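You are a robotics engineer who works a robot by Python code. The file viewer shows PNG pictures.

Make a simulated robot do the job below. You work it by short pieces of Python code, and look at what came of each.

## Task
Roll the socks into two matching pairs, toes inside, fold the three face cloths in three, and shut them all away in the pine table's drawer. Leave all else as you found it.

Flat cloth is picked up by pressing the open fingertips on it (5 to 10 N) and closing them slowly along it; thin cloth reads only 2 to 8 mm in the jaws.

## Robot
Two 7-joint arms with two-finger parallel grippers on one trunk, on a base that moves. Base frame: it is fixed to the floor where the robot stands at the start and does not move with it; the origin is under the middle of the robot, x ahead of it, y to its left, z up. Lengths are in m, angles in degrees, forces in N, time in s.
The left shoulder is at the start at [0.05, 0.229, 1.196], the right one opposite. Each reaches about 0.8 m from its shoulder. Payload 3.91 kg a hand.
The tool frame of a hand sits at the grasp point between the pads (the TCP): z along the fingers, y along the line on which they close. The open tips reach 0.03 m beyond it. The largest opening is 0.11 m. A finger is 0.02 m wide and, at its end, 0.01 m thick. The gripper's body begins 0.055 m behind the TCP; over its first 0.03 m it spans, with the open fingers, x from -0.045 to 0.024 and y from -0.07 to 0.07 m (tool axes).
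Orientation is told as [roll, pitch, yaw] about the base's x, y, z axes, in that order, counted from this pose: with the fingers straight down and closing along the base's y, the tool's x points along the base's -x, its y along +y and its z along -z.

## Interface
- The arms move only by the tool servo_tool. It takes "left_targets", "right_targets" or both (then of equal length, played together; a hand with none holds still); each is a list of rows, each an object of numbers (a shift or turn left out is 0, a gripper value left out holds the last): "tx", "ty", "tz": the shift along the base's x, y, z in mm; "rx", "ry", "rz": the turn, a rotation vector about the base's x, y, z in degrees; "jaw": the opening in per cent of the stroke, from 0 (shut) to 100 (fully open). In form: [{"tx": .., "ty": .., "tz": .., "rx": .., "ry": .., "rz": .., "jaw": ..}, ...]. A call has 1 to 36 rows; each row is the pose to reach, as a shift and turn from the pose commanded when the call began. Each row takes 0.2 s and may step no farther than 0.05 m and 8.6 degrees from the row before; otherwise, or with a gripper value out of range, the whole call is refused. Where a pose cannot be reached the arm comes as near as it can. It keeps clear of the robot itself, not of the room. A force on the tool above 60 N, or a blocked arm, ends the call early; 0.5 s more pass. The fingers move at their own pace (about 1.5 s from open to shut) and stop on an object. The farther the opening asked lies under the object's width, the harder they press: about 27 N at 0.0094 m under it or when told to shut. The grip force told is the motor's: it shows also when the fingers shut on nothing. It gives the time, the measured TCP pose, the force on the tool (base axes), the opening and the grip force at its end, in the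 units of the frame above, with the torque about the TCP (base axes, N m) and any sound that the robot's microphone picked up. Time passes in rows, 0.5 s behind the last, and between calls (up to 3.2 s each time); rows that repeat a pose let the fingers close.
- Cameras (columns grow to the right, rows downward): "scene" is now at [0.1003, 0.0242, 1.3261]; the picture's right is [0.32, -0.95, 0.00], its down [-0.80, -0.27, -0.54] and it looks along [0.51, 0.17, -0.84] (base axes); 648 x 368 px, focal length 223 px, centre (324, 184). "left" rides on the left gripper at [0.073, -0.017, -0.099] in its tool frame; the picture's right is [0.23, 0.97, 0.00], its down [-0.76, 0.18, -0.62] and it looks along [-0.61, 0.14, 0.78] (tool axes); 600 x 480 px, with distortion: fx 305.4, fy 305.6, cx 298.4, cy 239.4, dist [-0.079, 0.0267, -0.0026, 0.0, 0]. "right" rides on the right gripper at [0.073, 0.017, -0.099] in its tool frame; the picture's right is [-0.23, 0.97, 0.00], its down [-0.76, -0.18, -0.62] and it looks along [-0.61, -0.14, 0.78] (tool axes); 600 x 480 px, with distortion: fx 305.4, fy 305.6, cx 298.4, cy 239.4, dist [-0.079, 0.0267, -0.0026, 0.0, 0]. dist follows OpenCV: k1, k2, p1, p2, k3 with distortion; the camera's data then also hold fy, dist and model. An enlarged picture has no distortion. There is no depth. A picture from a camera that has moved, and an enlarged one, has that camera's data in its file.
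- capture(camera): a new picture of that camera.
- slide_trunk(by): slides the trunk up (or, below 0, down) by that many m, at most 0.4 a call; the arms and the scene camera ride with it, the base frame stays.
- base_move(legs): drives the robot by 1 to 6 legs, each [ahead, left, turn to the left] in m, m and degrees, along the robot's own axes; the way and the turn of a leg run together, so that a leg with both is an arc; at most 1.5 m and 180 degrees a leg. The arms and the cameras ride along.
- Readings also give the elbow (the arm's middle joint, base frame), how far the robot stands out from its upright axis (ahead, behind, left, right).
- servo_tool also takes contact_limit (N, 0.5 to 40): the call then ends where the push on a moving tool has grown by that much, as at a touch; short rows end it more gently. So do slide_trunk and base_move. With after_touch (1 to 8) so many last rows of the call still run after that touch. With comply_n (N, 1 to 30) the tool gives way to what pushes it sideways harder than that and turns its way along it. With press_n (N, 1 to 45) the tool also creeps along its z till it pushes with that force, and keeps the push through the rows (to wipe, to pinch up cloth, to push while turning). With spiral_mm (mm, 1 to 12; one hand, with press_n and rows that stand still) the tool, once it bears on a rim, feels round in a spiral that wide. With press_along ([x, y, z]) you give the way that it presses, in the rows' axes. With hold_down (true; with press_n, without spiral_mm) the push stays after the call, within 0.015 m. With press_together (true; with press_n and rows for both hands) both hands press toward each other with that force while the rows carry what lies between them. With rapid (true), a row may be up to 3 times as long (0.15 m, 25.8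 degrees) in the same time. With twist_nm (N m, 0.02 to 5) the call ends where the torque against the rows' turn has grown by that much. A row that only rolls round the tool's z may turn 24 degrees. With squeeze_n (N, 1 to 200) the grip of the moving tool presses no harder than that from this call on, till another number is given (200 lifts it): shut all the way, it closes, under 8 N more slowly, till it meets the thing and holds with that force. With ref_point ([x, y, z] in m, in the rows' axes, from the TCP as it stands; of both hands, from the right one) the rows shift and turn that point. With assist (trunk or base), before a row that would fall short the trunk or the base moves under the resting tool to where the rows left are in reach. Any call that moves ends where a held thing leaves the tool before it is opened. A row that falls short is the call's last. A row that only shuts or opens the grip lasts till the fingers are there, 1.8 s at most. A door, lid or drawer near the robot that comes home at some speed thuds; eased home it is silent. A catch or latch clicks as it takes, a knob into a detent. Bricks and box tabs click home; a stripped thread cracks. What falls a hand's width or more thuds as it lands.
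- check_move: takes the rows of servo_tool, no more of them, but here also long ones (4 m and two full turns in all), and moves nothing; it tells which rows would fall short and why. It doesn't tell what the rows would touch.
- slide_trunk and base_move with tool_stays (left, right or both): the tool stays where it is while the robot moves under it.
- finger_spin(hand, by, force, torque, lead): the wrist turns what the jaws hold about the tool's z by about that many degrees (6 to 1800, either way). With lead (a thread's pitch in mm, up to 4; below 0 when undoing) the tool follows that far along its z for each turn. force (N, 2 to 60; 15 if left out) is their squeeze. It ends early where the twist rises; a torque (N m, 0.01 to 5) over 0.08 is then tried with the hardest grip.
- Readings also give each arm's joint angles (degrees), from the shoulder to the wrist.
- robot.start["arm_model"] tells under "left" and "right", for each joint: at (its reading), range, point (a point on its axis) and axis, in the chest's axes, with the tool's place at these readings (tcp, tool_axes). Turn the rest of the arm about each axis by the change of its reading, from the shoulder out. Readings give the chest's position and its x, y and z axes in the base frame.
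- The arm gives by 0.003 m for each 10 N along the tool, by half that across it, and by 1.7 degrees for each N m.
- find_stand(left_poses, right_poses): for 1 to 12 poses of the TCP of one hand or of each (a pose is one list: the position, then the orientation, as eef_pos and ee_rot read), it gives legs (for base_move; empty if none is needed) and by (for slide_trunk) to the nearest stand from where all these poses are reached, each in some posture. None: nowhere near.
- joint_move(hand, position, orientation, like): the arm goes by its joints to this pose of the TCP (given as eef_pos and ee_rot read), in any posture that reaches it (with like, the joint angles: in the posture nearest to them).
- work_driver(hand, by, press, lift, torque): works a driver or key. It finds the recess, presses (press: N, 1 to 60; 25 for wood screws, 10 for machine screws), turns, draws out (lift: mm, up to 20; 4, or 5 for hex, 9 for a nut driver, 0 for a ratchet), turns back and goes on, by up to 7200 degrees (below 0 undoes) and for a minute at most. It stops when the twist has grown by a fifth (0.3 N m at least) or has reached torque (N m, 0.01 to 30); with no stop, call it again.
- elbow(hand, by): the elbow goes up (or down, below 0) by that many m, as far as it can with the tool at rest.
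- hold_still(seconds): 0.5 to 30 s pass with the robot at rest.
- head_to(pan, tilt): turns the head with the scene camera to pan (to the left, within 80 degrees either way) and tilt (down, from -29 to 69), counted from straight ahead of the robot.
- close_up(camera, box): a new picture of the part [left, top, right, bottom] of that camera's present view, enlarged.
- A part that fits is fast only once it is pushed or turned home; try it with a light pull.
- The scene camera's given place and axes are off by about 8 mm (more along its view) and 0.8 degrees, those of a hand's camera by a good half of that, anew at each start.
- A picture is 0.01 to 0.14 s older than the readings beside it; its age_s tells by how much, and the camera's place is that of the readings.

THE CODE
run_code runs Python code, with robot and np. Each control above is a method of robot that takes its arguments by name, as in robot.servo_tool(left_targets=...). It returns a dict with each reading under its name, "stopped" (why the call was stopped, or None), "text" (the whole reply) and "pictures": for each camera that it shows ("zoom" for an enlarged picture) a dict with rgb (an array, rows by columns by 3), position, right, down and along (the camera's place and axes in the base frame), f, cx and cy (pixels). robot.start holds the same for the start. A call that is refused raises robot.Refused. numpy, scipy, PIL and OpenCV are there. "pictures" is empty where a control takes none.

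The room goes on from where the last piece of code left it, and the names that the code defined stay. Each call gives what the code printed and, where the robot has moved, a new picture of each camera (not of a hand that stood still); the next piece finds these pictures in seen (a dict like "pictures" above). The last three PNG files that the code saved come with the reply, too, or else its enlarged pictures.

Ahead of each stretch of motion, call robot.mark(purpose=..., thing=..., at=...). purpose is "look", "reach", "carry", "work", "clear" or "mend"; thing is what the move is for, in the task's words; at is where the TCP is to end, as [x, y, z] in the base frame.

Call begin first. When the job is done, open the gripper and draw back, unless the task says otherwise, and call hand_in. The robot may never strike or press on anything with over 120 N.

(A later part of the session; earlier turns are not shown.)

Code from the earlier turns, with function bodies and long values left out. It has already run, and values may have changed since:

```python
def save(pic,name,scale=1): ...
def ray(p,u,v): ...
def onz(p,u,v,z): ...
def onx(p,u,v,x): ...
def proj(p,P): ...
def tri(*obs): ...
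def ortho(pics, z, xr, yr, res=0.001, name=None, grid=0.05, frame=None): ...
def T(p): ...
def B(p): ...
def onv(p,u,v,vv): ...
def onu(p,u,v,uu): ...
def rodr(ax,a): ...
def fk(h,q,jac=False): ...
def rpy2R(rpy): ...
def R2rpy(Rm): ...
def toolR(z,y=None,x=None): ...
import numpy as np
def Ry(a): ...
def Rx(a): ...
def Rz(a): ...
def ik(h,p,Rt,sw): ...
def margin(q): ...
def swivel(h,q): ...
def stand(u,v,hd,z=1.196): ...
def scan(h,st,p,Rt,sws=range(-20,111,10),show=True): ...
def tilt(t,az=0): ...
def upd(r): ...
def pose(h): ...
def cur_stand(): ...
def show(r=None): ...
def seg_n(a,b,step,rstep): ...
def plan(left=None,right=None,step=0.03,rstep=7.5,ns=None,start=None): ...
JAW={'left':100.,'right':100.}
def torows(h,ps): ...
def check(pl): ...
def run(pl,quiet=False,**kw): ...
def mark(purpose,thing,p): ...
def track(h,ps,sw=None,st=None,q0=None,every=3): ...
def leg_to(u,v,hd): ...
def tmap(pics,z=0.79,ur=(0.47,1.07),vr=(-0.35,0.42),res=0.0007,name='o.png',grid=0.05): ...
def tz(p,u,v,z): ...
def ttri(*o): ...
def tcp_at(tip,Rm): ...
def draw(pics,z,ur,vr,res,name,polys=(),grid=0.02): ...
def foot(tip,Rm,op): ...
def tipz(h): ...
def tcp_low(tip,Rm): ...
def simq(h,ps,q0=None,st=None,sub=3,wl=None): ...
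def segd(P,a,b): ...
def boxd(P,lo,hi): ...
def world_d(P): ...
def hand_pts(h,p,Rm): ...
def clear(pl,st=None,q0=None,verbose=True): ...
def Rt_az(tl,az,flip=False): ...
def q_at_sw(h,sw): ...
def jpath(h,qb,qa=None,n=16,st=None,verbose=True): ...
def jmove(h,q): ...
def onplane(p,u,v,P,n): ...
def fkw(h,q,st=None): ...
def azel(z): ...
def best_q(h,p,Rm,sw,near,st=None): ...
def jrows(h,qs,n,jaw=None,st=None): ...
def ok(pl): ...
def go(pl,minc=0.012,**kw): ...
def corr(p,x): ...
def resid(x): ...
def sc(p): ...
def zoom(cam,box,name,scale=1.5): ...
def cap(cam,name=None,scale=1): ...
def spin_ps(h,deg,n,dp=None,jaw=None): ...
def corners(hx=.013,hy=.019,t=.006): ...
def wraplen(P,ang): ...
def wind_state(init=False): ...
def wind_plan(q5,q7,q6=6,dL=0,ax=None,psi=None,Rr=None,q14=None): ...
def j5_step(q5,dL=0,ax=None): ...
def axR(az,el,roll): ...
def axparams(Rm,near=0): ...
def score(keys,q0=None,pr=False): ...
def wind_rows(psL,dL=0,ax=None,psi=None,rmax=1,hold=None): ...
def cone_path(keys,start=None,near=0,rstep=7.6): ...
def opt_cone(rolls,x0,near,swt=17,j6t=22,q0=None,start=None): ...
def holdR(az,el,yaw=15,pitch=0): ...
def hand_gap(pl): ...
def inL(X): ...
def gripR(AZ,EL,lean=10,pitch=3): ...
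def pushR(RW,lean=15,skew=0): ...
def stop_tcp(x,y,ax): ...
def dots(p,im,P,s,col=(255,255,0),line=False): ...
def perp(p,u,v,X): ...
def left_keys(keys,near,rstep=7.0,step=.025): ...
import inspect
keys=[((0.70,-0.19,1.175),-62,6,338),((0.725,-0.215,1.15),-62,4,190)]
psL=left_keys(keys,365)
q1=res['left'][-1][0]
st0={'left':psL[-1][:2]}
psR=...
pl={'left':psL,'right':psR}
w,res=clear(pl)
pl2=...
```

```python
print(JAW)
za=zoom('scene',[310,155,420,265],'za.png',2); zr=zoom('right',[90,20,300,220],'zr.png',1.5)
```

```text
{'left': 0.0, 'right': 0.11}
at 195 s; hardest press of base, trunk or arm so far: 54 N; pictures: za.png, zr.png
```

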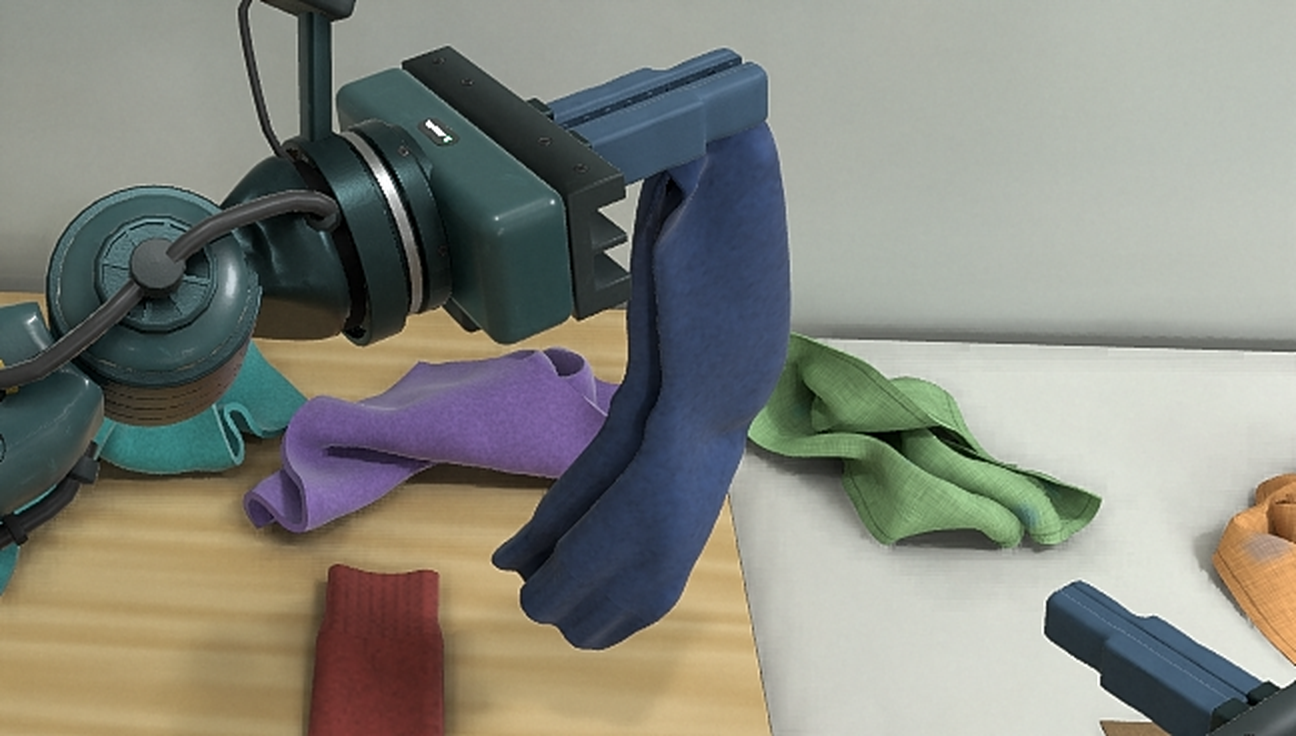

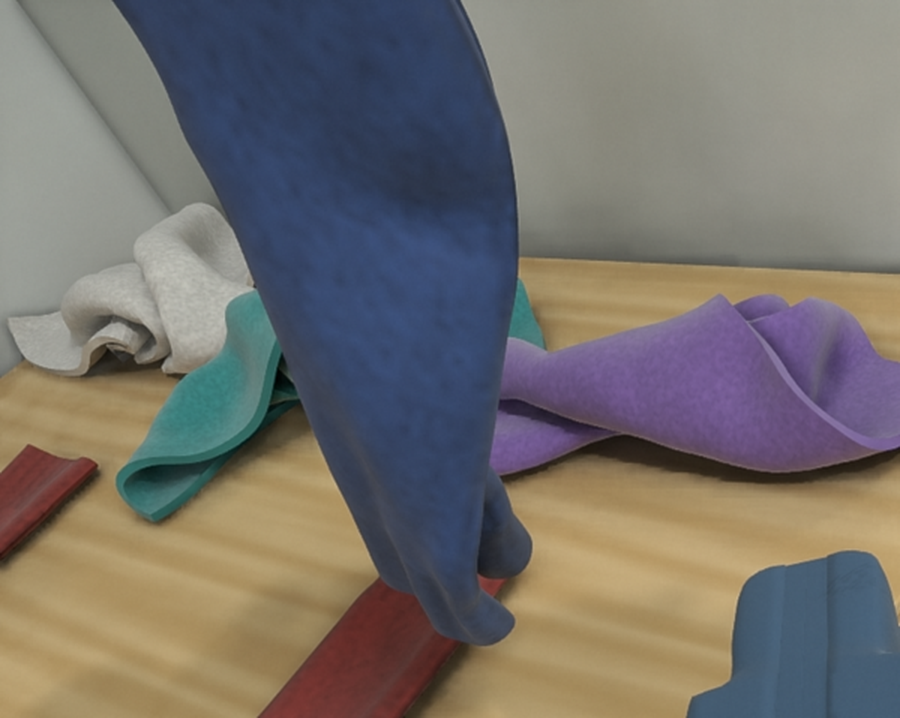

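```python
for nm,a,b in [('low',(600,648),(495,642)),('low2',(665,612),(495,642)),('outL',(522,600),(385,580)),('inR',(640,590),(520,560)),('heel',(752,420),(515,240)),('heel2',(790,300),(515,200))]:
    X,e=ttri((za,a[0]/2,a[1]/2),(zr,b[0]/1.5,b[1]/1.5)); print(nm,X,e)
for z in (0.85,0.87,0.89): print(z,[np.round(tz(za,a/2,b/2,z),3) for a,b in ((495,560),(522,600),(600,648),(670,610))],[np.round(tz(zr,a/1.5,b/1.5,z),3) for a,b in ((385,580),(495,642),(525,560))])
```

```text
low [ 0.7182 -0.2116  0.8586] 0.0072
low2 [ 0.7099 -0.2376  0.8859] 0.0005
outL [ 0.7235 -0.1748  0.8777] 0.0026
inR [ 0.7307 -0.2287  0.8852] 0.0066
heel [ 0.7487 -0.2686  0.9733] 0.0016
heel2 [ 0.7638 -0.2777  0.9989] 0.0217
0.85 [array([ 0.764, -0.165,  0.85 ]), array([ 0.741, -0.177,  0.85 ]), array([ 0.715, -0.213,  0.85 ]), array([ 0.738, -0.248,  0.85 ])] [array([ 0.746, -0.133,  0.85 ]), array([ 0.732, -0.197,  0.85 ]), array([ 0.768, -0.183,  0.85 ])]
0.87 [array([ 0.748, -0.163,  0.87 ]), array([ 0.726, -0.175,  0.87 ]), array([ 0.702, -0.21 ,  0.87 ]), array([ 0.723, -0.243,  0.87 ])] [array([ 0.732, -0.161,  0.87 ]), array([ 0.72, -0.22,  0.87]), array([ 0.752, -0.207,  0.87 ])]
0.89 [array([ 0.733, -0.162,  0.89 ]), array([ 0.711, -0.174,  0.89 ]), array([ 0.688, -0.206,  0.89 ]), array([ 0.709, -0.239,  0.89 ])] [array([ 0.718, -0.19 ,  0.89 ]), array([ 0.707, -0.243,  0.89 ]), array([ 0.736, -0.231,  0.89 ])]
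at 195 s; hardest press of base, trunk or arm so far: 54 N; pictures: none, as the robot has not moved
```

```python
pl2=plan(left=[((0.757,-0.222,1.09),axR(-61,2,188)),((0.70,-0.212,1.035),axR(-60,-1,185)),((0.60,-0.195,0.935),axR(-58,-8,175)),((0.53,-0.18,0.872),axR(-57,-13,168))],step=.016)
w,r2=clear(pl2)
from scipy.spatial.distance import cdist
mark('mend','blue socks',(0.53,-0.18,0.872))
r=go(pl2,minc=0.025)
```

```text
left clear (0.027, 'upper', 'lever', 24) margin 23 err 0.000 end q [ 29  24 -89  93 -79 -13 -79] E [0.32 0.23 1.02]
  left clear (0.027, 'upper', 'lever', 24) margin 23 err 0.000 end q [ 29  24 -89  93 -79 -13 -79] E [0.32 0.23 1.02]
25 rows; every row is in reach
left p [ 0.5298 -0.1804  0.8727] z [ 0.53 -0.82 -0.23] x [-0.05 -0.3   0.95] open 0.0036 grip 16.6 F [-0.3 -1.2 -2.3] q [ 32  24 -93  94 -78 -15 -78] E [0.331 0.236 1.028] sw 59
right p [ 0.6504 -0.3906  0.9695] z [ 0.83  0.49 -0.26] x [0.23 0.12 0.97] open 0.0 grip 17.8 F [-1.4  1.6 -0.6] q [-35  52   4 115 -50   2 -85] E [ 0.232 -0.604  1.109] sw 79
t 200.4 chest [ 0.1911 -0.1304  1.2767] hd [0.2177, -0.0772, 25.6] out [0.44, 0.3, 0.4, 0.54]
  > left joints allow a turn about the tool's z of: [120.0, -360.0]
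  > hardest press of base, trunk or arm so far: 54 N
  > stops so far: 1
at 200 s; hardest press of base, trunk or arm so far: 54 N; pictures: scene, left
```

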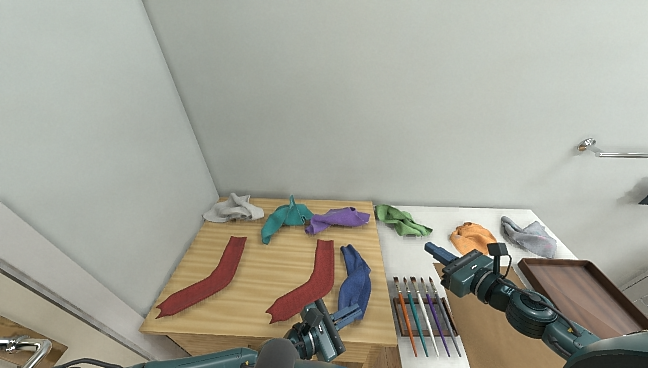

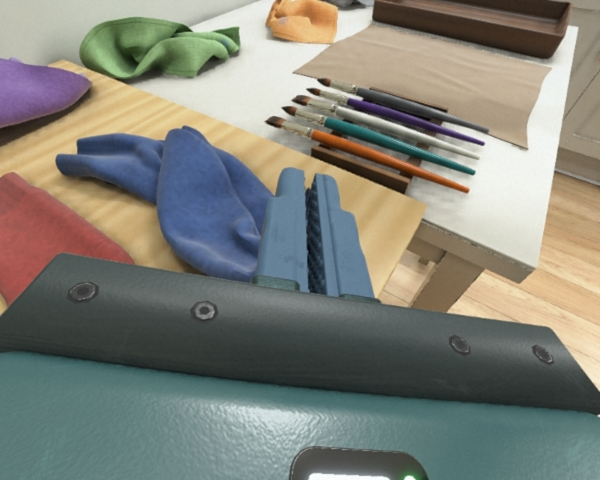

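```python
za=zoom('scene',[300,230,400,330],'za.png',2); zl=zoom('left',[40,100,320,300],'zl.png',1.8); r0=cap('right','r0.png',1.5)
```

```text
at 200 s; hardest press of base, trunk or arm so far: 54 N; pictures: za.png, zl.png, r0.png
```

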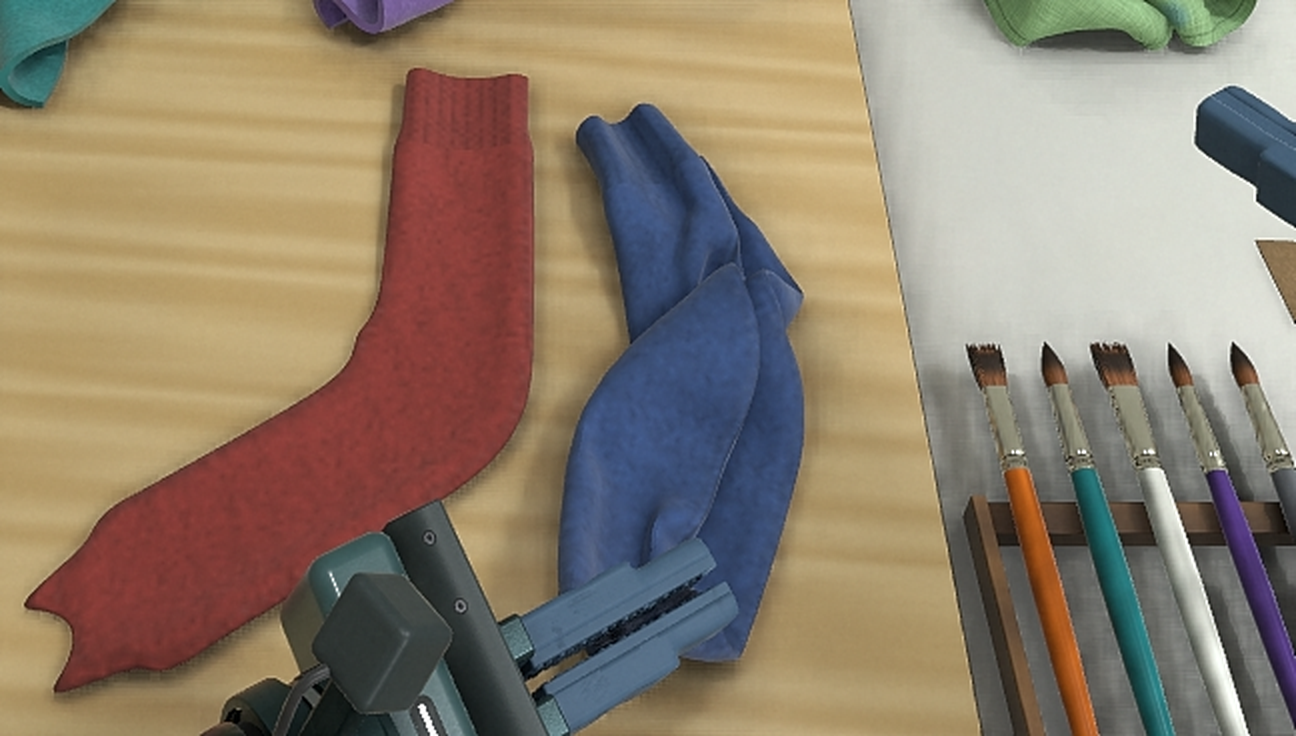

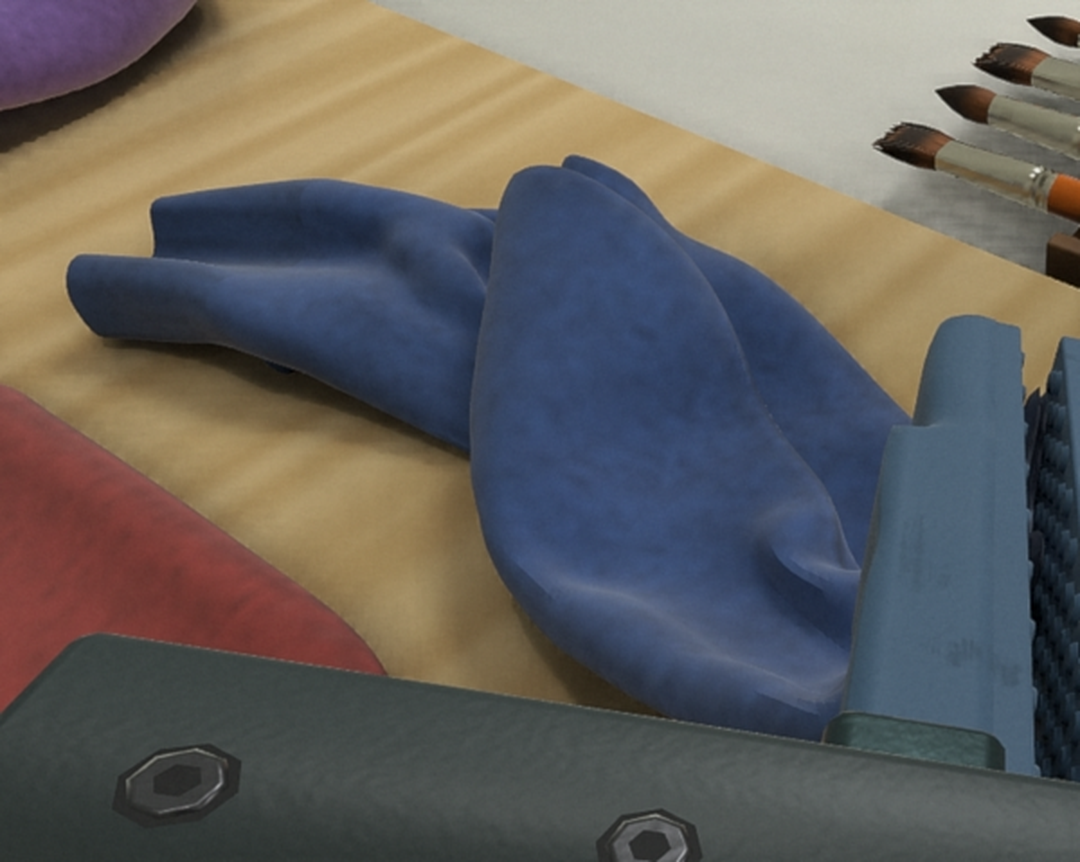

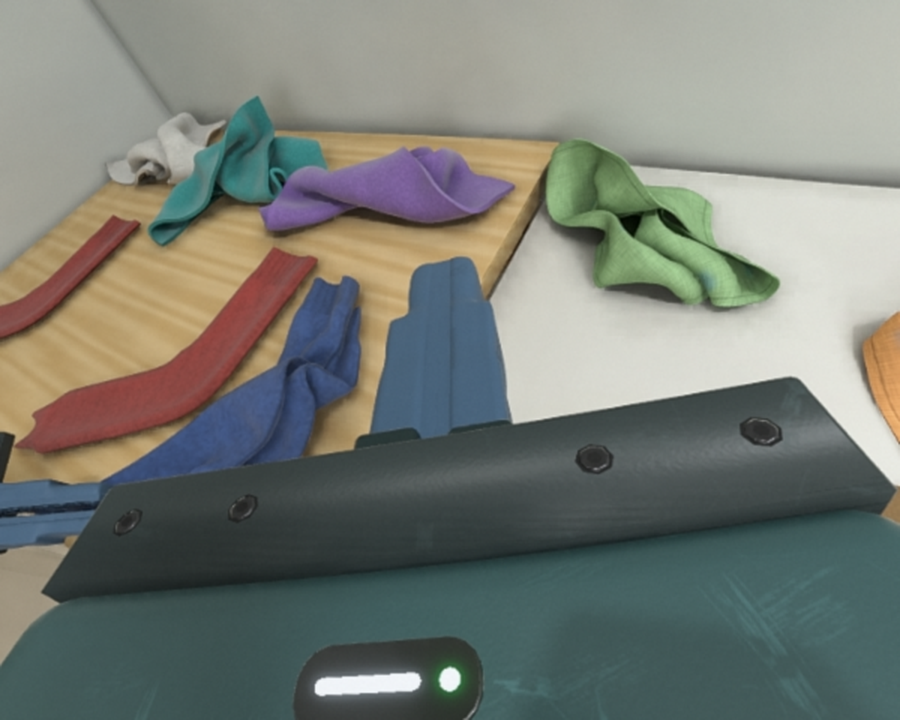

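```python
for azs,els in (((-58,-58,-55),(-5,2,-2)),((-58,-60,-60),(-5,4,2)),((-60,-66,-66),(-5,0,-4))):
    pl2=plan(left=[((0.60,-0.20,0.98),axR(azs[0],els[0],178)),((0.71,-0.215,1.065),axR(azs[1],els[1],185)),((0.62,-0.235,1.005),axR(azs[1],els[1],180)),((0.52,-0.215,0.93),axR(azs[2],els[2],168))],step=.02)
    w,r2=clear(pl2); print(swivel('left',r2['left'][-1][0]))
    print(clear({'left':pl2['left']},verbose=False)[1]['left'][-1][1])
```

```text
left clear (0.026, 'upper', 'lever', 0) margin 31 err 0.000 end q [   0   12  -56   98  -80    9 -106] E [0.2  0.15 0.97]
11.01209065986578
[0.2026 0.1544 0.9702]
  left clear (0.026, 'upper', 'lever', 0) margin 28 err 0.000 end q [  -3    9  -49   94  -70   22 -119] E [0.19 0.13 0.97]
5.773047049769875
[0.1926 0.1347 0.9677]
  left clear (0.026, 'upper', 'lever', 0) margin 30 err 0.000 end q [  11   17  -63   96  -74   14 -102] E [0.25 0.19 0.98]
27.568253424473813
[0.2528 0.1877 0.9822]
at 200 s; hardest press of base, trunk or arm so far: 54 N; pictures: none, as the robot has not moved
```

```python
mark('mend','blue socks',(0.52,-0.215,0.93))
r=go(pl2,minc=0.02)
za=zoom('scene',[300,215,420,330],'za.png',2); r0=cap('right','r0.png',1.5)
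```

```text
left clear (0.026, 'upper', 'lever', 0) margin 30 err 0.000 end q [  11   17  -63   96  -74   14 -102] E [0.25 0.19 0.98]
27 rows; every row is in reach
left p [ 0.5194 -0.2154  0.9299] z [ 0.41 -0.91 -0.07] x [-0.16 -0.15  0.98] open 0.0036 grip 16.7 F [-0.5 -1.  -2.2] q [  11   17  -64   96  -74   14 -101] E [0.255 0.189 0.983] sw 28
right p [ 0.6503 -0.3905  0.9695] z [ 0.83  0.49 -0.26] x [0.23 0.12 0.97] open 0.0 grip 17.6 F [-1.5  1.2 -0.3] q [-35  52   4 115 -50   2 -85] E [ 0.232 -0.604  1.109] sw 79
t 206.5 chest [ 0.1911 -0.1304  1.2767] hd [0.2177, -0.0772, 25.6] out [0.44, 0.3, 0.37, 0.54]
  > left joints allow a turn about the tool's z of: [70.0, -360.0]
  > hardest press of base, trunk or arm so far: 54 N
  > stops so far: 1
at 206 s; hardest press of base, trunk or arm so far: 54 N; pictures: scene, left, za.png, r0.png
```

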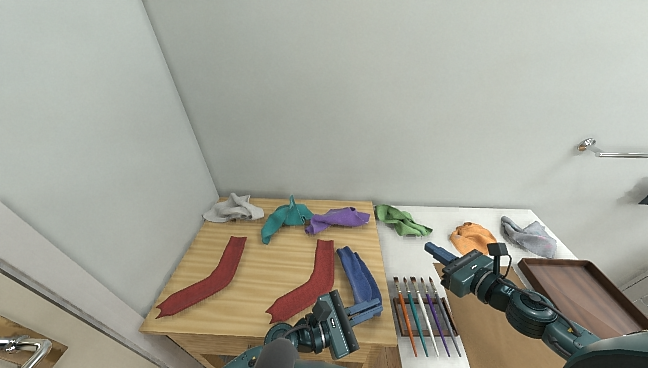

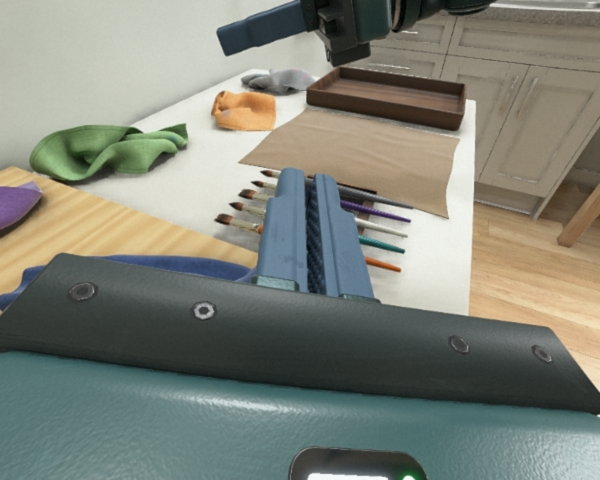

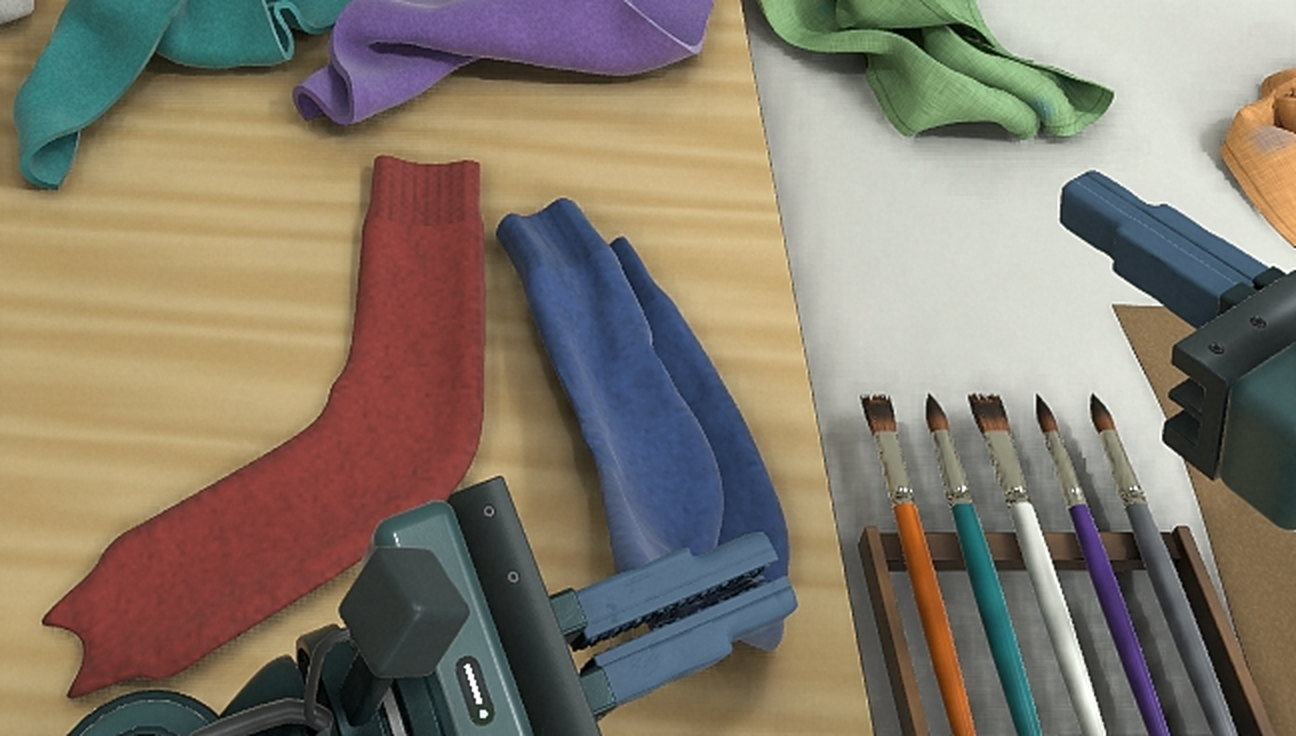

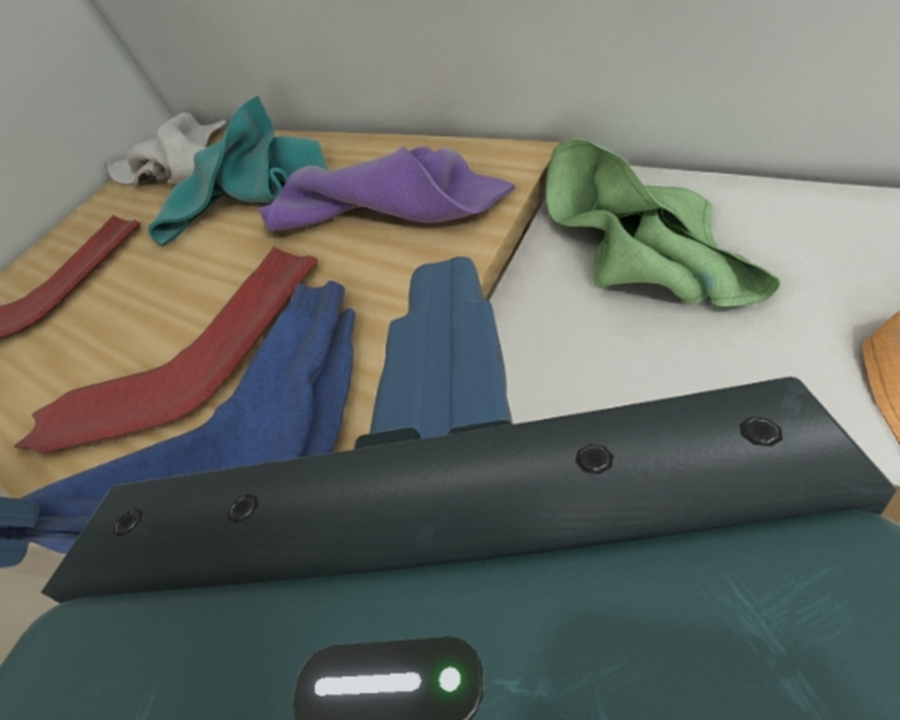

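```python
for nm,a,b in [('topL',(500,222),(298,288)),('topR',(570,200),(338,282)),('lowR',(622,238),(350,310))]:
    X,e=ttri((za,a[0]/2,a[1]/2),(r0,b[0]/1.5,b[1]/1.5)); print(nm,X,e)
for nm,a,z in [('topL',(498,235),.803),('topR',(570,200),.815),('lowR',(622,238),.81),('L2',(525,275),.803),('L3',(545,335),.803),('R2',(655,285),.806),('R3',(690,335),.806),('redR',(484,240),.803),('redR2',(485,300),.803),('redcuffR',(480,163),.803)]:
    print(nm,np.round(tz(za,a[0]/2,a[1]/2,z),3))
print('red cuff R from right cam',np.round(tz(r0,317/1.5,260/1.5,.803),3),'L edge',[np.round(tz(r0,a/1.5,b/1.5,.81),3) for a,b in((290,305),(270,335))],'R edge',[np.round(tz(r0,a/1.5,b/1.5,.805),3) for a,b in((354,315),(353,345),(350,380))])
```

```text
topL [ 0.7526 -0.1489  0.8164] 0.0072
topR [ 0.7663 -0.186   0.8186] 0.0073
lowR [ 0.7456 -0.2118  0.8151] 0.0065
topL [ 0.745 -0.148  0.803]
topR [ 0.76  -0.186  0.815]
lowR [ 0.741 -0.212  0.81 ]
L2 [ 0.722 -0.162  0.803]
L3 [ 0.689 -0.171  0.803]
R2 [ 0.717 -0.228  0.806]
R3 [ 0.69  -0.242  0.806]
redR [ 0.742 -0.141  0.803]
redR2 [ 0.707 -0.142  0.803]
redcuffR [ 0.791 -0.139  0.803]
red cuff R from right cam [ 0.807 -0.123  0.803] L edge [array([ 0.746, -0.142,  0.81 ]), array([ 0.713, -0.146,  0.81 ])] R edge [array([ 0.756, -0.205,  0.805]), array([ 0.729, -0.223,  0.805]), array([ 0.7  , -0.24 ,  0.805])]
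at 206 s; hardest press of base, trunk or arm so far: 54 N; pictures: none, as the robot has not moved
```

```python
pHw=np.array((0.83,-0.183,1.225)); Rh=Rt_az(90,57,True)
for tl in (25,35):
    Rp=Rt_az(tl,20,True); tip=np.array([0.718,-0.194,0.803]); pp=tcp_low(tip,Rp); ph=pp+np.array([-0.005,-0.002,0.045])
    pl=plan(right=[((0.70,-0.28,0.93),Rt_az(45,24,True),60),(ph,Rp,76)]); 
    w,res=clear(pl); q1=res['right'][-1][0]; print(' sw',swivel('right',q1))
    hand_gap({'left':[pose('left')+(0,)]*2,'right':[(ph,Rp),(pp,Rp)]})
    pl3=plan(right=[(pp,Rp),((0.73,-0.20,0.95),Rt_az(50,45,True)),((0.79,-0.19,1.12),Rt_az(78,57,True)),(pHw,Rh)],start={'right':(ph,Rp)})
    w,res=clear(pl3,q0={'right':q1}); print(' sw',swivel('right',res['right'][-1][0]),[round(o[0][4]) for o in res['right'][::3]])
```

```text
right clear (0.109, 'body', 'table', 8) margin 26 err 0.001 end q [  40   38  -66   98   33  -68 -132] E [ 0.48 -0.49  1.09]
 sw 65.97991685685206
hand gap 0.041 1
  right clear (0.064, 'body', 'table', 1) margin 2 err 0.001 end q [ 100   53 -114   93   66   18 -151] E [ 0.52 -0.54  1.31]
 sw 105.53249151383223 [31, 31, 38, 51, 70, 67]
  right clear (0.097, 'body', 'table', 8) margin 26 err 0.001 end q [  34   40  -64  103   20  -62 -126] E [ 0.46 -0.5   1.07]
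 sw 65.26341504437123
hand gap 0.032 0
  right clear (0.052, 'body', 'table', 1) margin 2 err 0.001 end q [ 100   53 -114   93   66   18 -151] E [ 0.52 -0.54  1.3 ]
 sw 105.49435047255402 [18, 22, 37, 50, 70, 67]
at 206 s; hardest press of base, trunk or arm so far: 54 N; pictures: none, as the robot has not moved
```

```python
Rp=Rt_az(28,20,True); pp=tcp_low(tip,Rp); ph=pp+np.array([-0.005,-0.002,0.045])
for sw in (30,45):
    q1=best_q('right',ph,Rp,sw,[40,38,-66,98,33,-68,-132]); print(sw,np.round(q1))
    for W in ([((0.73,-0.20,0.95),Rt_az(50,45,True)),((0.79,-0.19,1.12),Rt_az(78,57,True))],
              [((0.72,-0.20,0.93),Rt_az(62,45,True)),((0.78,-0.19,1.06),Rt_az(88,57,True))],
              [((0.72,-0.20,0.92),Rt_az(45,52,True)),((0.77,-0.19,1.04),Rt_az(75,62,True))]):
        pl3=plan(right=[(pp,Rp)]+W+[(pHw,Rh)],start={'right':(ph,Rp)})
        w,res=clear(pl3,q0={'right':q1}); print('   sw',[round(swivel('right',o[0])) for o in res['right'][::3]],'j5',[round(o[0][4]) for o in res['right'][::3]],'j6',[round(o[0][5]) for o in res['right'][::3]])
```

```text
30 [  16.   20.  -30.  100.   15.  -77. -157.]
  right clear (0.061, 'body', 'table', 1) margin 2 err 0.001 end q [ 100   53 -114   93   66   18 -151] E [ 0.52 -0.54  1.31]
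   sw [30, 35, 61, 75, 98, 106] j5 [14, 22, 41, 54, 70, 67] j6 [-73, -63, -43, -25, 1, 14]
  right clear (0.061, 'body', 'table', 1) margin 2 err 0.001 end q [  89   55  -97   93   43   12 -135] E [ 0.51 -0.55  1.27]
   sw [30, 35, 52, 73, 90, 91, 95] j5 [14, 19, 31, 44, 47, 45, 43] j6 [-73, -58, -34, -8, 17, 13, 12]
  right clear (0.061, 'body', 'table', 1) margin 2 err 0.001 end q [ 101   53 -114   93   66   18 -152] E [ 0.52 -0.54  1.31]
   sw [30, 37, 78, 103, 112, 109, 106] j5 [14, 25, 51, 66, 62, 64, 66] j6 [-73, -62, -34, 0, 20, 19, 18]
45 [  23.   29.  -43.  100.   21.  -73. -146.]
  right clear (0.061, 'body', 'table', 1) margin 2 err 0.001 end q [ 100   53 -114   93   66   18 -151] E [ 0.52 -0.54  1.31]
   sw [45, 50, 61, 75, 98, 106] j5 [20, 25, 41, 54, 70, 67] j6 [-70, -58, -43, -25, 1, 14]
  right clear (0.061, 'body', 'table', 1) margin 2 err 0.001 end q [  88   55  -97   93   43   12 -135] E [ 0.51 -0.55  1.27]
   sw [45, 49, 59, 73, 90, 91, 95] j5 [20, 21, 28, 44, 46, 45, 43] j6 [-70, -54, -31, -8, 17, 13, 12]
  right clear (0.061, 'body', 'table', 1) margin 2 err 0.001 end q [ 101   53 -114   93   66   18 -152] E [ 0.52 -0.54  1.31]
   sw [45, 51, 78, 103, 112, 109, 106] j5 [20, 28, 51, 66, 62, 64, 66] j6 [-70, -57, -34, 0, 20, 19, 18]
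at 206 s; hardest press of base, trunk or arm so far: 54 N; pictures: none, as the robot has not moved
```

```python
pl=plan(right=[((0.70,-0.28,0.93),Rt_az(45,24,True),60),(ph,Rp,76)]); w,res=clear(pl); qh=res['right'][-1][0]
for q1 in (qh,best_q('right',ph,Rp,45,qh)):
    for W in ([((0.72,-0.20,0.93),Rt_az(60,20,True)),((0.76,-0.19,1.06),Rt_az(90,28,True))],
              [((0.72,-0.20,0.93),Rt_az(65,22,True)),((0.76,-0.19,1.03),Rt_az(95,38,True))],
              [((0.72,-0.20,0.95),Rt_az(60,20,True)),((0.76,-0.19,1.10),Rt_az(100,22,True))]):
        pl3=plan(right=[(pp,Rp)]+W+[(pHw,Rh)],start={'right':(ph,Rp)})
        w,res=clear(pl3,q0={'right':q1}); print('   sw',[round(swivel('right',o[0])) for o in res['right'][::3]],'j5',[round(o[0][4]) for o in res['right'][::3]],'j6',[round(o[0][5]) for o in res['right'][::3]],'j7',[round(o[0][6]) for o in res['right'][::3]])
```

```text
right clear (0.106, 'body', 'table', 8) margin 26 err 0.001 end q [  38   38  -65  100   29  -66 -130] E [ 0.47 -0.49  1.08]
  right clear (0.061, 'body', 'table', 1) margin 34 err 0.001 end q [ 76  54 -79  93  -4   9 -95] E [ 0.51 -0.55  1.23]
   sw [66, 65, 63, 61, 62, 77] j5 [28, 13, -10, -26, -32, -10] j6 [-63, -56, -49, -38, -24, -6] j7 [-131, -123, -112, -104, -99, -100]
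  right clear (0.061, 'body', 'table', 1) margin 37 err 0.001 end q [ 68  53 -69  93 -33  11 -69] E [ 0.51 -0.55  1.21]
   sw [66, 65, 62, 58, 50, 71, 79] j5 [28, 10, -18, -40, -53, -39, -33] j6 [-63, -54, -43, -22, -2, -1, 11] j7 [-131, -123, -109, -97, -87, -79, -69]
  right clear (0.061, 'body', 'table', 1) margin 31 err 0.001 end q [ 74  54 -77  93 -12   9 -88] E [ 0.51 -0.55  1.23]
   sw [66, 65, 63, 59, 52, 71] j5 [28, 14, -8, -29, -55, -23] j6 [-63, -57, -52, -44, -35, -12] j7 [-131, -124, -113, -103, -89, -93]
  right clear (0.061, 'body', 'table', 1) margin 25 err 0.001 end q [  82   55  -89   93   24   10 -119] E [ 0.51 -0.55  1.25]
   sw [45, 45, 42, 41, 48, 73] j5 [20, 10, -7, -15, -11, 15] j6 [-70, -59, -47, -32, -19, -7] j7 [-146, -142, -134, -131, -129, -128]
  right clear (0.061, 'body', 'table', 1) margin 25 err 0.001 end q [  78   55  -82   93    6    9 -103] E [ 0.51 -0.55  1.24]
   sw [45, 45, 41, 43, 48, 69, 87] j5 [20, 9, -12, -17, -15, -2, 6] j6 [-70, -56, -39, -16, -1, -1, 9] j7 [-146, -142, -134, -131, -127, -117, -103]
  right clear (0.061, 'body', 'table', 1) margin 25 err 0.001 end q [  80   55  -86   93   15    9 -112] E [ 0.51 -0.55  1.24]
   sw [45, 45, 43, 38, 24, 65] j5 [20, 11, -5, -21, -38, 0] j6 [-70, -60, -50, -36, -17, -11] j7 [-146, -142, -135, -130, -124, -121]
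at 206 s; hardest press of base, trunk or arm so far: 54 N; pictures: none, as the robot has not moved
```

```python
mark('reach','blue socks',pp)
print(hand_gap({'left':[pose('left')+(0,)]*len(pl['right']),'right':pl['right']}))
r=go(pl)
```

```text
hand gap 0.038 8
0.037725003069155535
  right clear (0.106, 'body', 'table', 8) margin 26 err 0.001 end q [  38   38  -65  100   29  -66 -130] E [ 0.47 -0.49  1.08]
9 rows; every row is in reach
left p [ 0.5205 -0.2152  0.9294] z [ 0.41 -0.91 -0.07] x [-0.16 -0.15  0.98] open 0.0036 grip 16.3 F [-0.4 -1.1 -2.7] q [  11   17  -63   96  -74   14 -101] E [0.254 0.188 0.983] sw 28
right p [ 0.6996 -0.2012  0.8795] z [ 0.44  0.16 -0.88] x [0.83 0.3  0.47] open 0.0837 grip 0.0 F [-0.7  0.6 -0.3] q [  36   38  -62  100   28  -67 -132] E [ 0.466 -0.492  1.075] sw 63
t 208.8 chest [ 0.1909 -0.1306  1.277 ] hd [0.2177, -0.0772, 25.6] out [0.53, 0.3, 0.37, 0.48]
  > right joints allow a turn about the tool's z of: [180.0, -100.0]
  > hardest press of base, trunk or arm so far: 54 N
  > stops so far: 1
at 209 s; hardest press of base, trunk or arm so far: 54 N; pictures: scene, right
```

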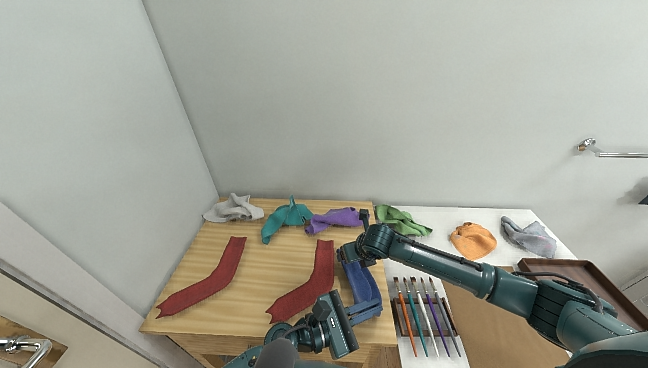

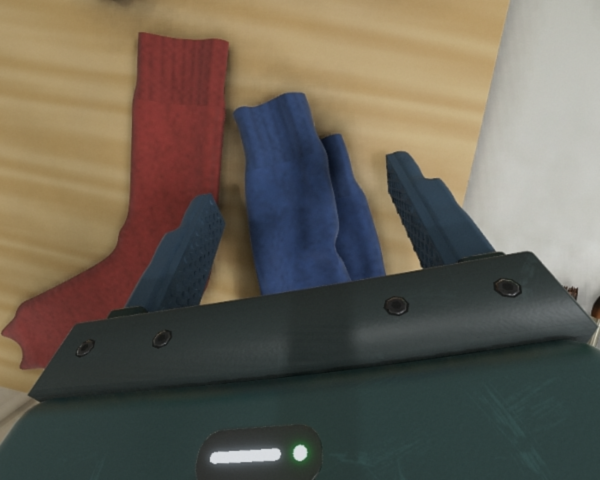

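```python
pr=seen['right']
draw([pr],0.806,(0.64,0.82),(-0.29,-0.09),0.00025,'o.png',foot(tip,Rp,0.0837) if 'opening' in inspect.signature(foot).parameters or True else ())
```

```text
at 209 s; hardest press of base, trunk or arm so far: 54 N; pictures: o.png
```

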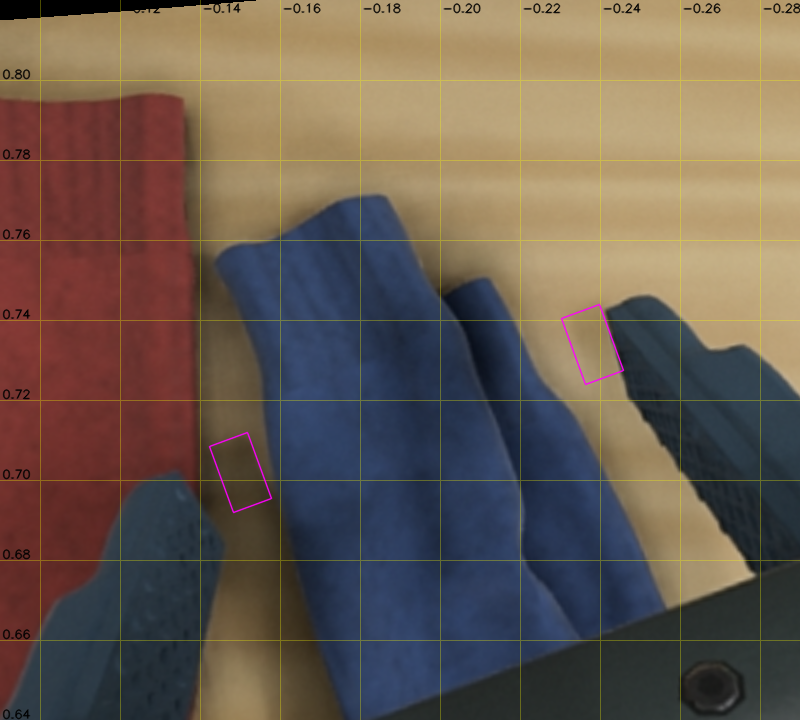

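```python
pl=plan(right=[(pp+[0,0,0.012],Rp,76)],step=.02); run(pl,quiet=True)
r=run(plan(right=[(pp+[0,0,-0.001],Rp,76)],step=.005),contact_limit=4,quiet=True); print(r['stopped'],tipz('right'))
p,_=pose('right')
if r['stopped']: p=p+[0,0,0.0008]
r=run(plan(right=[(p,Rp,40),(p,Rp,0),(p,Rp,0)],ns=[3,3,2]),squeeze_n=16)
```

```text
STOPPED: stopped in row 3 (right hand): the force on the tool changed by as much as was asked; the commanded pose now lies on the row's line, as far along as the tool got
left p [ 0.5203 -0.2151  0.9295] z [ 0.41 -0.91 -0.07] x [-0.16 -0.15  0.98] open 0.0036 grip 16.1 F [-0.5 -1.  -2.4] q [  11   17  -63   96  -74   14 -101] E [0.254 0.188 0.983] sw 28
right p [ 0.7041 -0.1994  0.8358] z [ 0.43  0.16 -0.89] x [0.83 0.3  0.46] open 0.0837 grip 0.1 F [-1.1  0.6  0.9] q [  34   35  -64   92   26  -61 -133] E [ 0.463 -0.479  1.063] sw 63
t 211.1 chest [ 0.191  -0.1303  1.2769] hd [0.2177, -0.0772, 25.6] out [0.53, 0.3, 0.37, 0.46]
  > right joints allow a turn about the tool's z of: [180.0, -100.0]
  > hardest press of base, trunk or arm so far: 54 N
  > stops so far: 1
  > stopped in row 3 (right hand): the force on the tool changed by as much as was asked; the commanded pose now lies on the row's line, as far along as the tool got
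stopped in row 3 (right hand): the force on the tool changed by as much as was asked; the commanded pose now lies on the row's line, as far along as the tool got 0.8044207000132386
left p [ 0.5204 -0.215   0.9294] z [ 0.41 -0.91 -0.07] x [-0.16 -0.15  0.98] open 0.0036 grip 16.5 F [-0.5 -1.1 -2.5] q [  11   17  -63   96  -74   14 -101] E [0.254 0.188 0.983] sw 28
right p [ 0.705  -0.1985  0.8366] z [ 0.44  0.15 -0.88] x [0.83 0.3  0.47] open 0.0079 grip 15.0 F [-0.6  0.9  0.7] q [  34   34  -64   92   25  -61 -132] E [ 0.463 -0.477  1.062] sw 63
t 215.1 chest [ 0.191  -0.1303  1.277 ] hd [0.2177, -0.0772, 25.6] out [0.53, 0.3, 0.37, 0.46]
  > left_mean force: [-0.21, -1.19, -2.47]
  > right_mean force: [-0.92, 0.61, 0.09]
  > right joints allow a turn about the tool's z of: [180.0, -100.0]
  > hardest press of base, trunk or arm so far: 54 N
  > stops so far: 1
at 215 s; hardest press of base, trunk or arm so far: 54 N; pictures: scene, right
```

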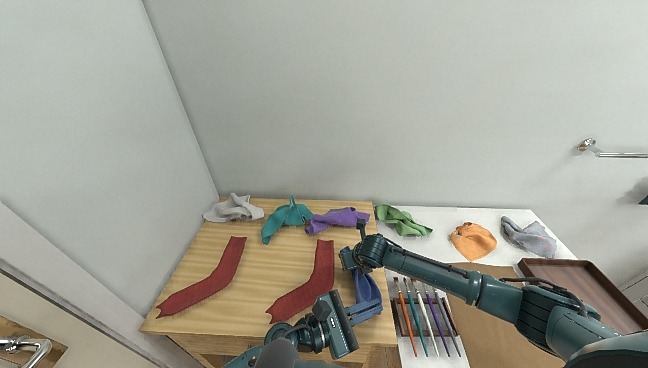

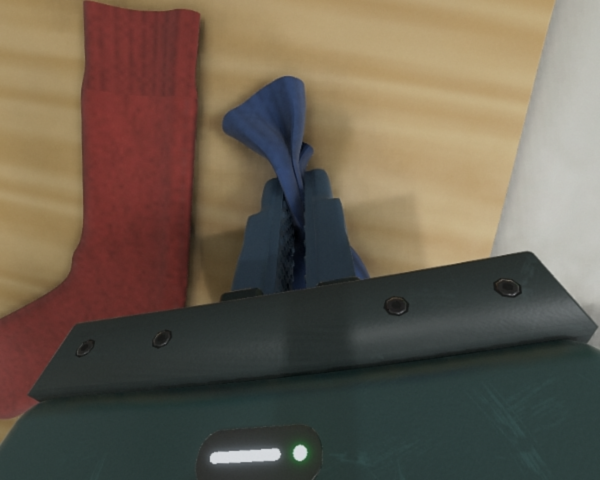

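```python
zr=zoom('right',[200,60,400,260],'zr.png',1.5)
pL,RmL=pose('left'); p,_=pose('right')
plR=plan(right=[(p+[0.0,0,0.02],Rp,0),((0.72,-0.20,0.93),Rt_az(65,22,True)),((0.76,-0.19,1.05),Rt_az(95,38,True)),(pHw,Rh)],ns=[5,0,0,0])
n=len(plR['right'])
plL=plan(left=[(pL,RmL,30),(pL-0.05*RmL[:,2]+[0.0,0,0.01],axR(-58,-4,160),40),((0.54,-0.10,0.96),axR(-45,-8,130),40)],ns=[4,5,n-9])
pl={'left':plL['left'],'right':plR['right']}; print(n,len(plL['left'])); clear(pl); hand_gap(pl)
```

```text
22 22
  left clear (-0.017, 'upper', 'lever', 17) margin 29 err 0.000 end q [  31   39  -88  115  -61  -25 -131] E [0.3  0.3  1.06]
  right clear (0.067, 'body', 'table', 0) margin 37 err 0.001 end q [ 71  54 -73  93 -22  10 -79] E [ 0.51 -0.55  1.22]
hand gap 0.038 0
at 215 s; hardest press of base, trunk or arm so far: 54 N; pictures: zr.png
```

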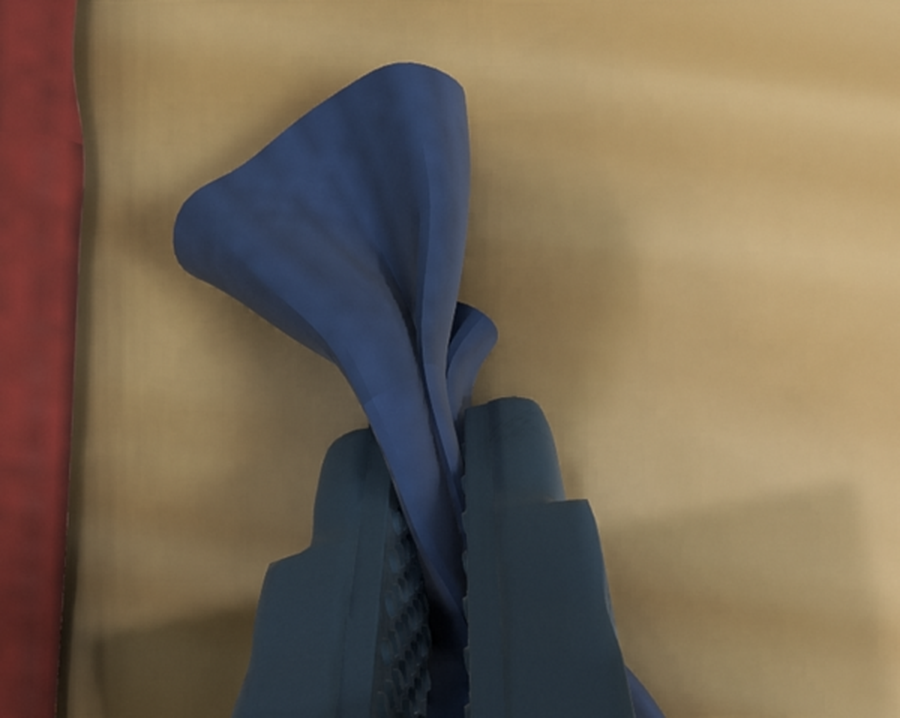

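```python
plR=plan(right=[(p+[0.003,0,0.012],Rp,0),((0.72,-0.20,0.93),Rt_az(62,22,True)),((0.76,-0.19,1.05),Rt_az(95,38,True)),(pHw,Rh)],ns=[5,0,0,0])
n=len(plR['right'])
plL=plan(left=[(pL,RmL,35),(pL,RmL,35)],ns=[2,n-2])
pl={'left':plL['left'],'right':plR['right']}; hand_gap(pl)
mark('carry','blue socks',pHw)
r=go(pl)
QC=[16,3,-34,95,-160,48,-168]; jpath('left',QC)
```

```text
hand gap 0.038 0
  left clear (0.076, 'upper', 'lever', 0) margin 40 err 0.000 end q [  11   17  -63   96  -74   14 -101] E [0.25 0.19 0.98]
  right clear (0.065, 'body', 'table', 0) margin 36 err 0.001 end q [ 72  54 -74  93 -19  10 -81] E [ 0.51 -0.55  1.22]
22 rows; every row is in reach
left p [ 0.5204 -0.2151  0.9294] z [ 0.41 -0.91 -0.07] x [-0.16 -0.15  0.98] open 0.0385 grip 0.1 F [-0.6 -1.1 -2.4] q [  11   17  -63   96  -74   14 -101] E [0.254 0.188 0.983] sw 28
right p [ 0.8303 -0.1837  1.2243] z [0.55 0.84 0.01] x [ 0.   -0.01  1.  ] open 0.0072 grip 15.7 F [-1.1  1.2 -0.9] q [ 70  54 -71  93 -25  10 -76] E [ 0.507 -0.549  1.214] sw 80
t 219.9 chest [ 0.1911 -0.1303  1.277 ] hd [0.2177, -0.0772, 25.6] out [0.65, 0.3, 0.37, 0.54]
  > left joints allow a turn about the tool's z of: [70.0, -360.0]
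  > right joints allow a turn about the tool's z of: [330.0, -130.0]
  > hardest press of base, trunk or arm so far: 54 N
  > stops so far: 1
   [ 0.52 -0.21  0.93] z [ 0.41 -0.91 -0.07] x [-0.16 -0.15  0.98]
   [ 0.55 -0.21  0.94] z [ 0.4  -0.91 -0.11] x [-0.59 -0.34  0.73]
   [ 0.58 -0.2   0.95] z [ 0.42 -0.88 -0.19] x [-0.83 -0.47  0.3 ]
   [ 0.62 -0.18  0.95] z [ 0.5  -0.81 -0.31] x [-0.87 -0.47 -0.19]
   [ 0.66 -0.14  0.95] z [ 0.61 -0.67 -0.42] x [-0.75 -0.31 -0.58]
   [ 0.7  -0.09  0.95] z [ 0.72 -0.47 -0.52] x [-0.6  -0.04 -0.8 ]
left clear (0.07, 'body', 'table', 3)
at 220 s; hardest press of base, trunk or arm so far: 54 N; pictures: scene, right, left
```

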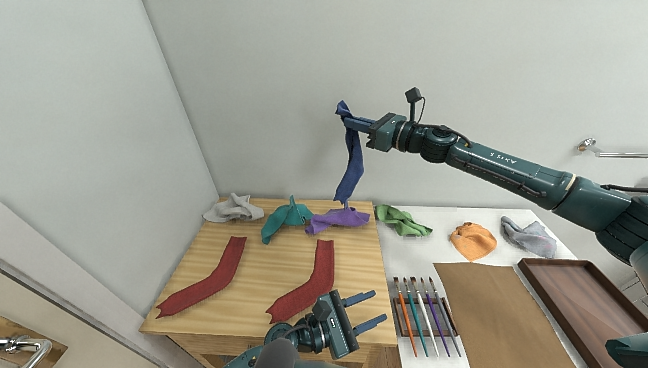

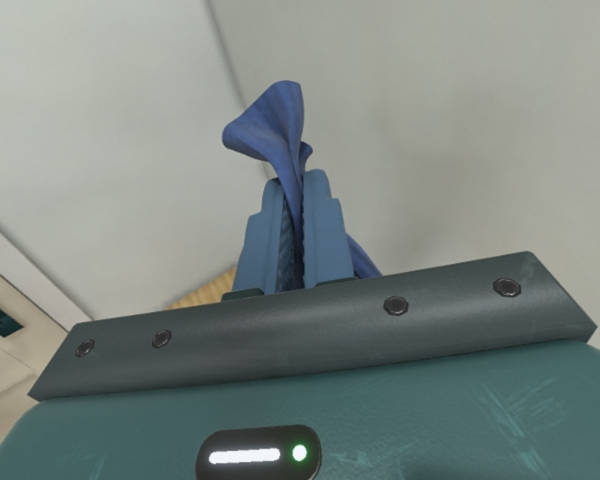

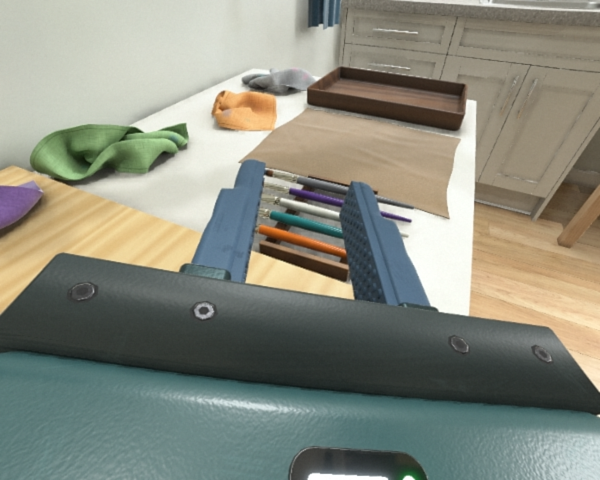

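```python
mark('reach','blue socks',(0.702,-0.086,0.951))
r=jmove('left',QC)
za=zoom('scene',[280,90,420,240],'za.png',2); l0=cap('left','l0.png',1.5)
```

```text
left p [ 0.7022 -0.0857  0.9518] z [ 0.72 -0.46 -0.51] x [-0.6  -0.04 -0.8 ] open 0.0385 grip 0.1 F [-0.1 -1.6 -1.7] q [  18    6  -37   95 -160   46 -164] E [0.306 0.143 0.988] sw 18
right p [ 0.8298 -0.1837  1.2244] z [0.55 0.84 0.01] x [-0.   -0.01  1.  ] open 0.0072 grip 15.0 F [-1.1  1.8 -1.2] q [ 69  54 -71  93 -25  10 -77] E [ 0.507 -0.549  1.213] sw 80
t 222.7 chest [ 0.1911 -0.1304  1.2774] hd [0.2177, -0.0772, 25.6] out [0.65, 0.3, 0.31, 0.54]
  > hardest press of base, trunk or arm so far: 54 N
  > stops so far: 1
at 223 s; hardest press of base, trunk or arm so far: 54 N; pictures: scene, right, left, za.png, l0.png
```

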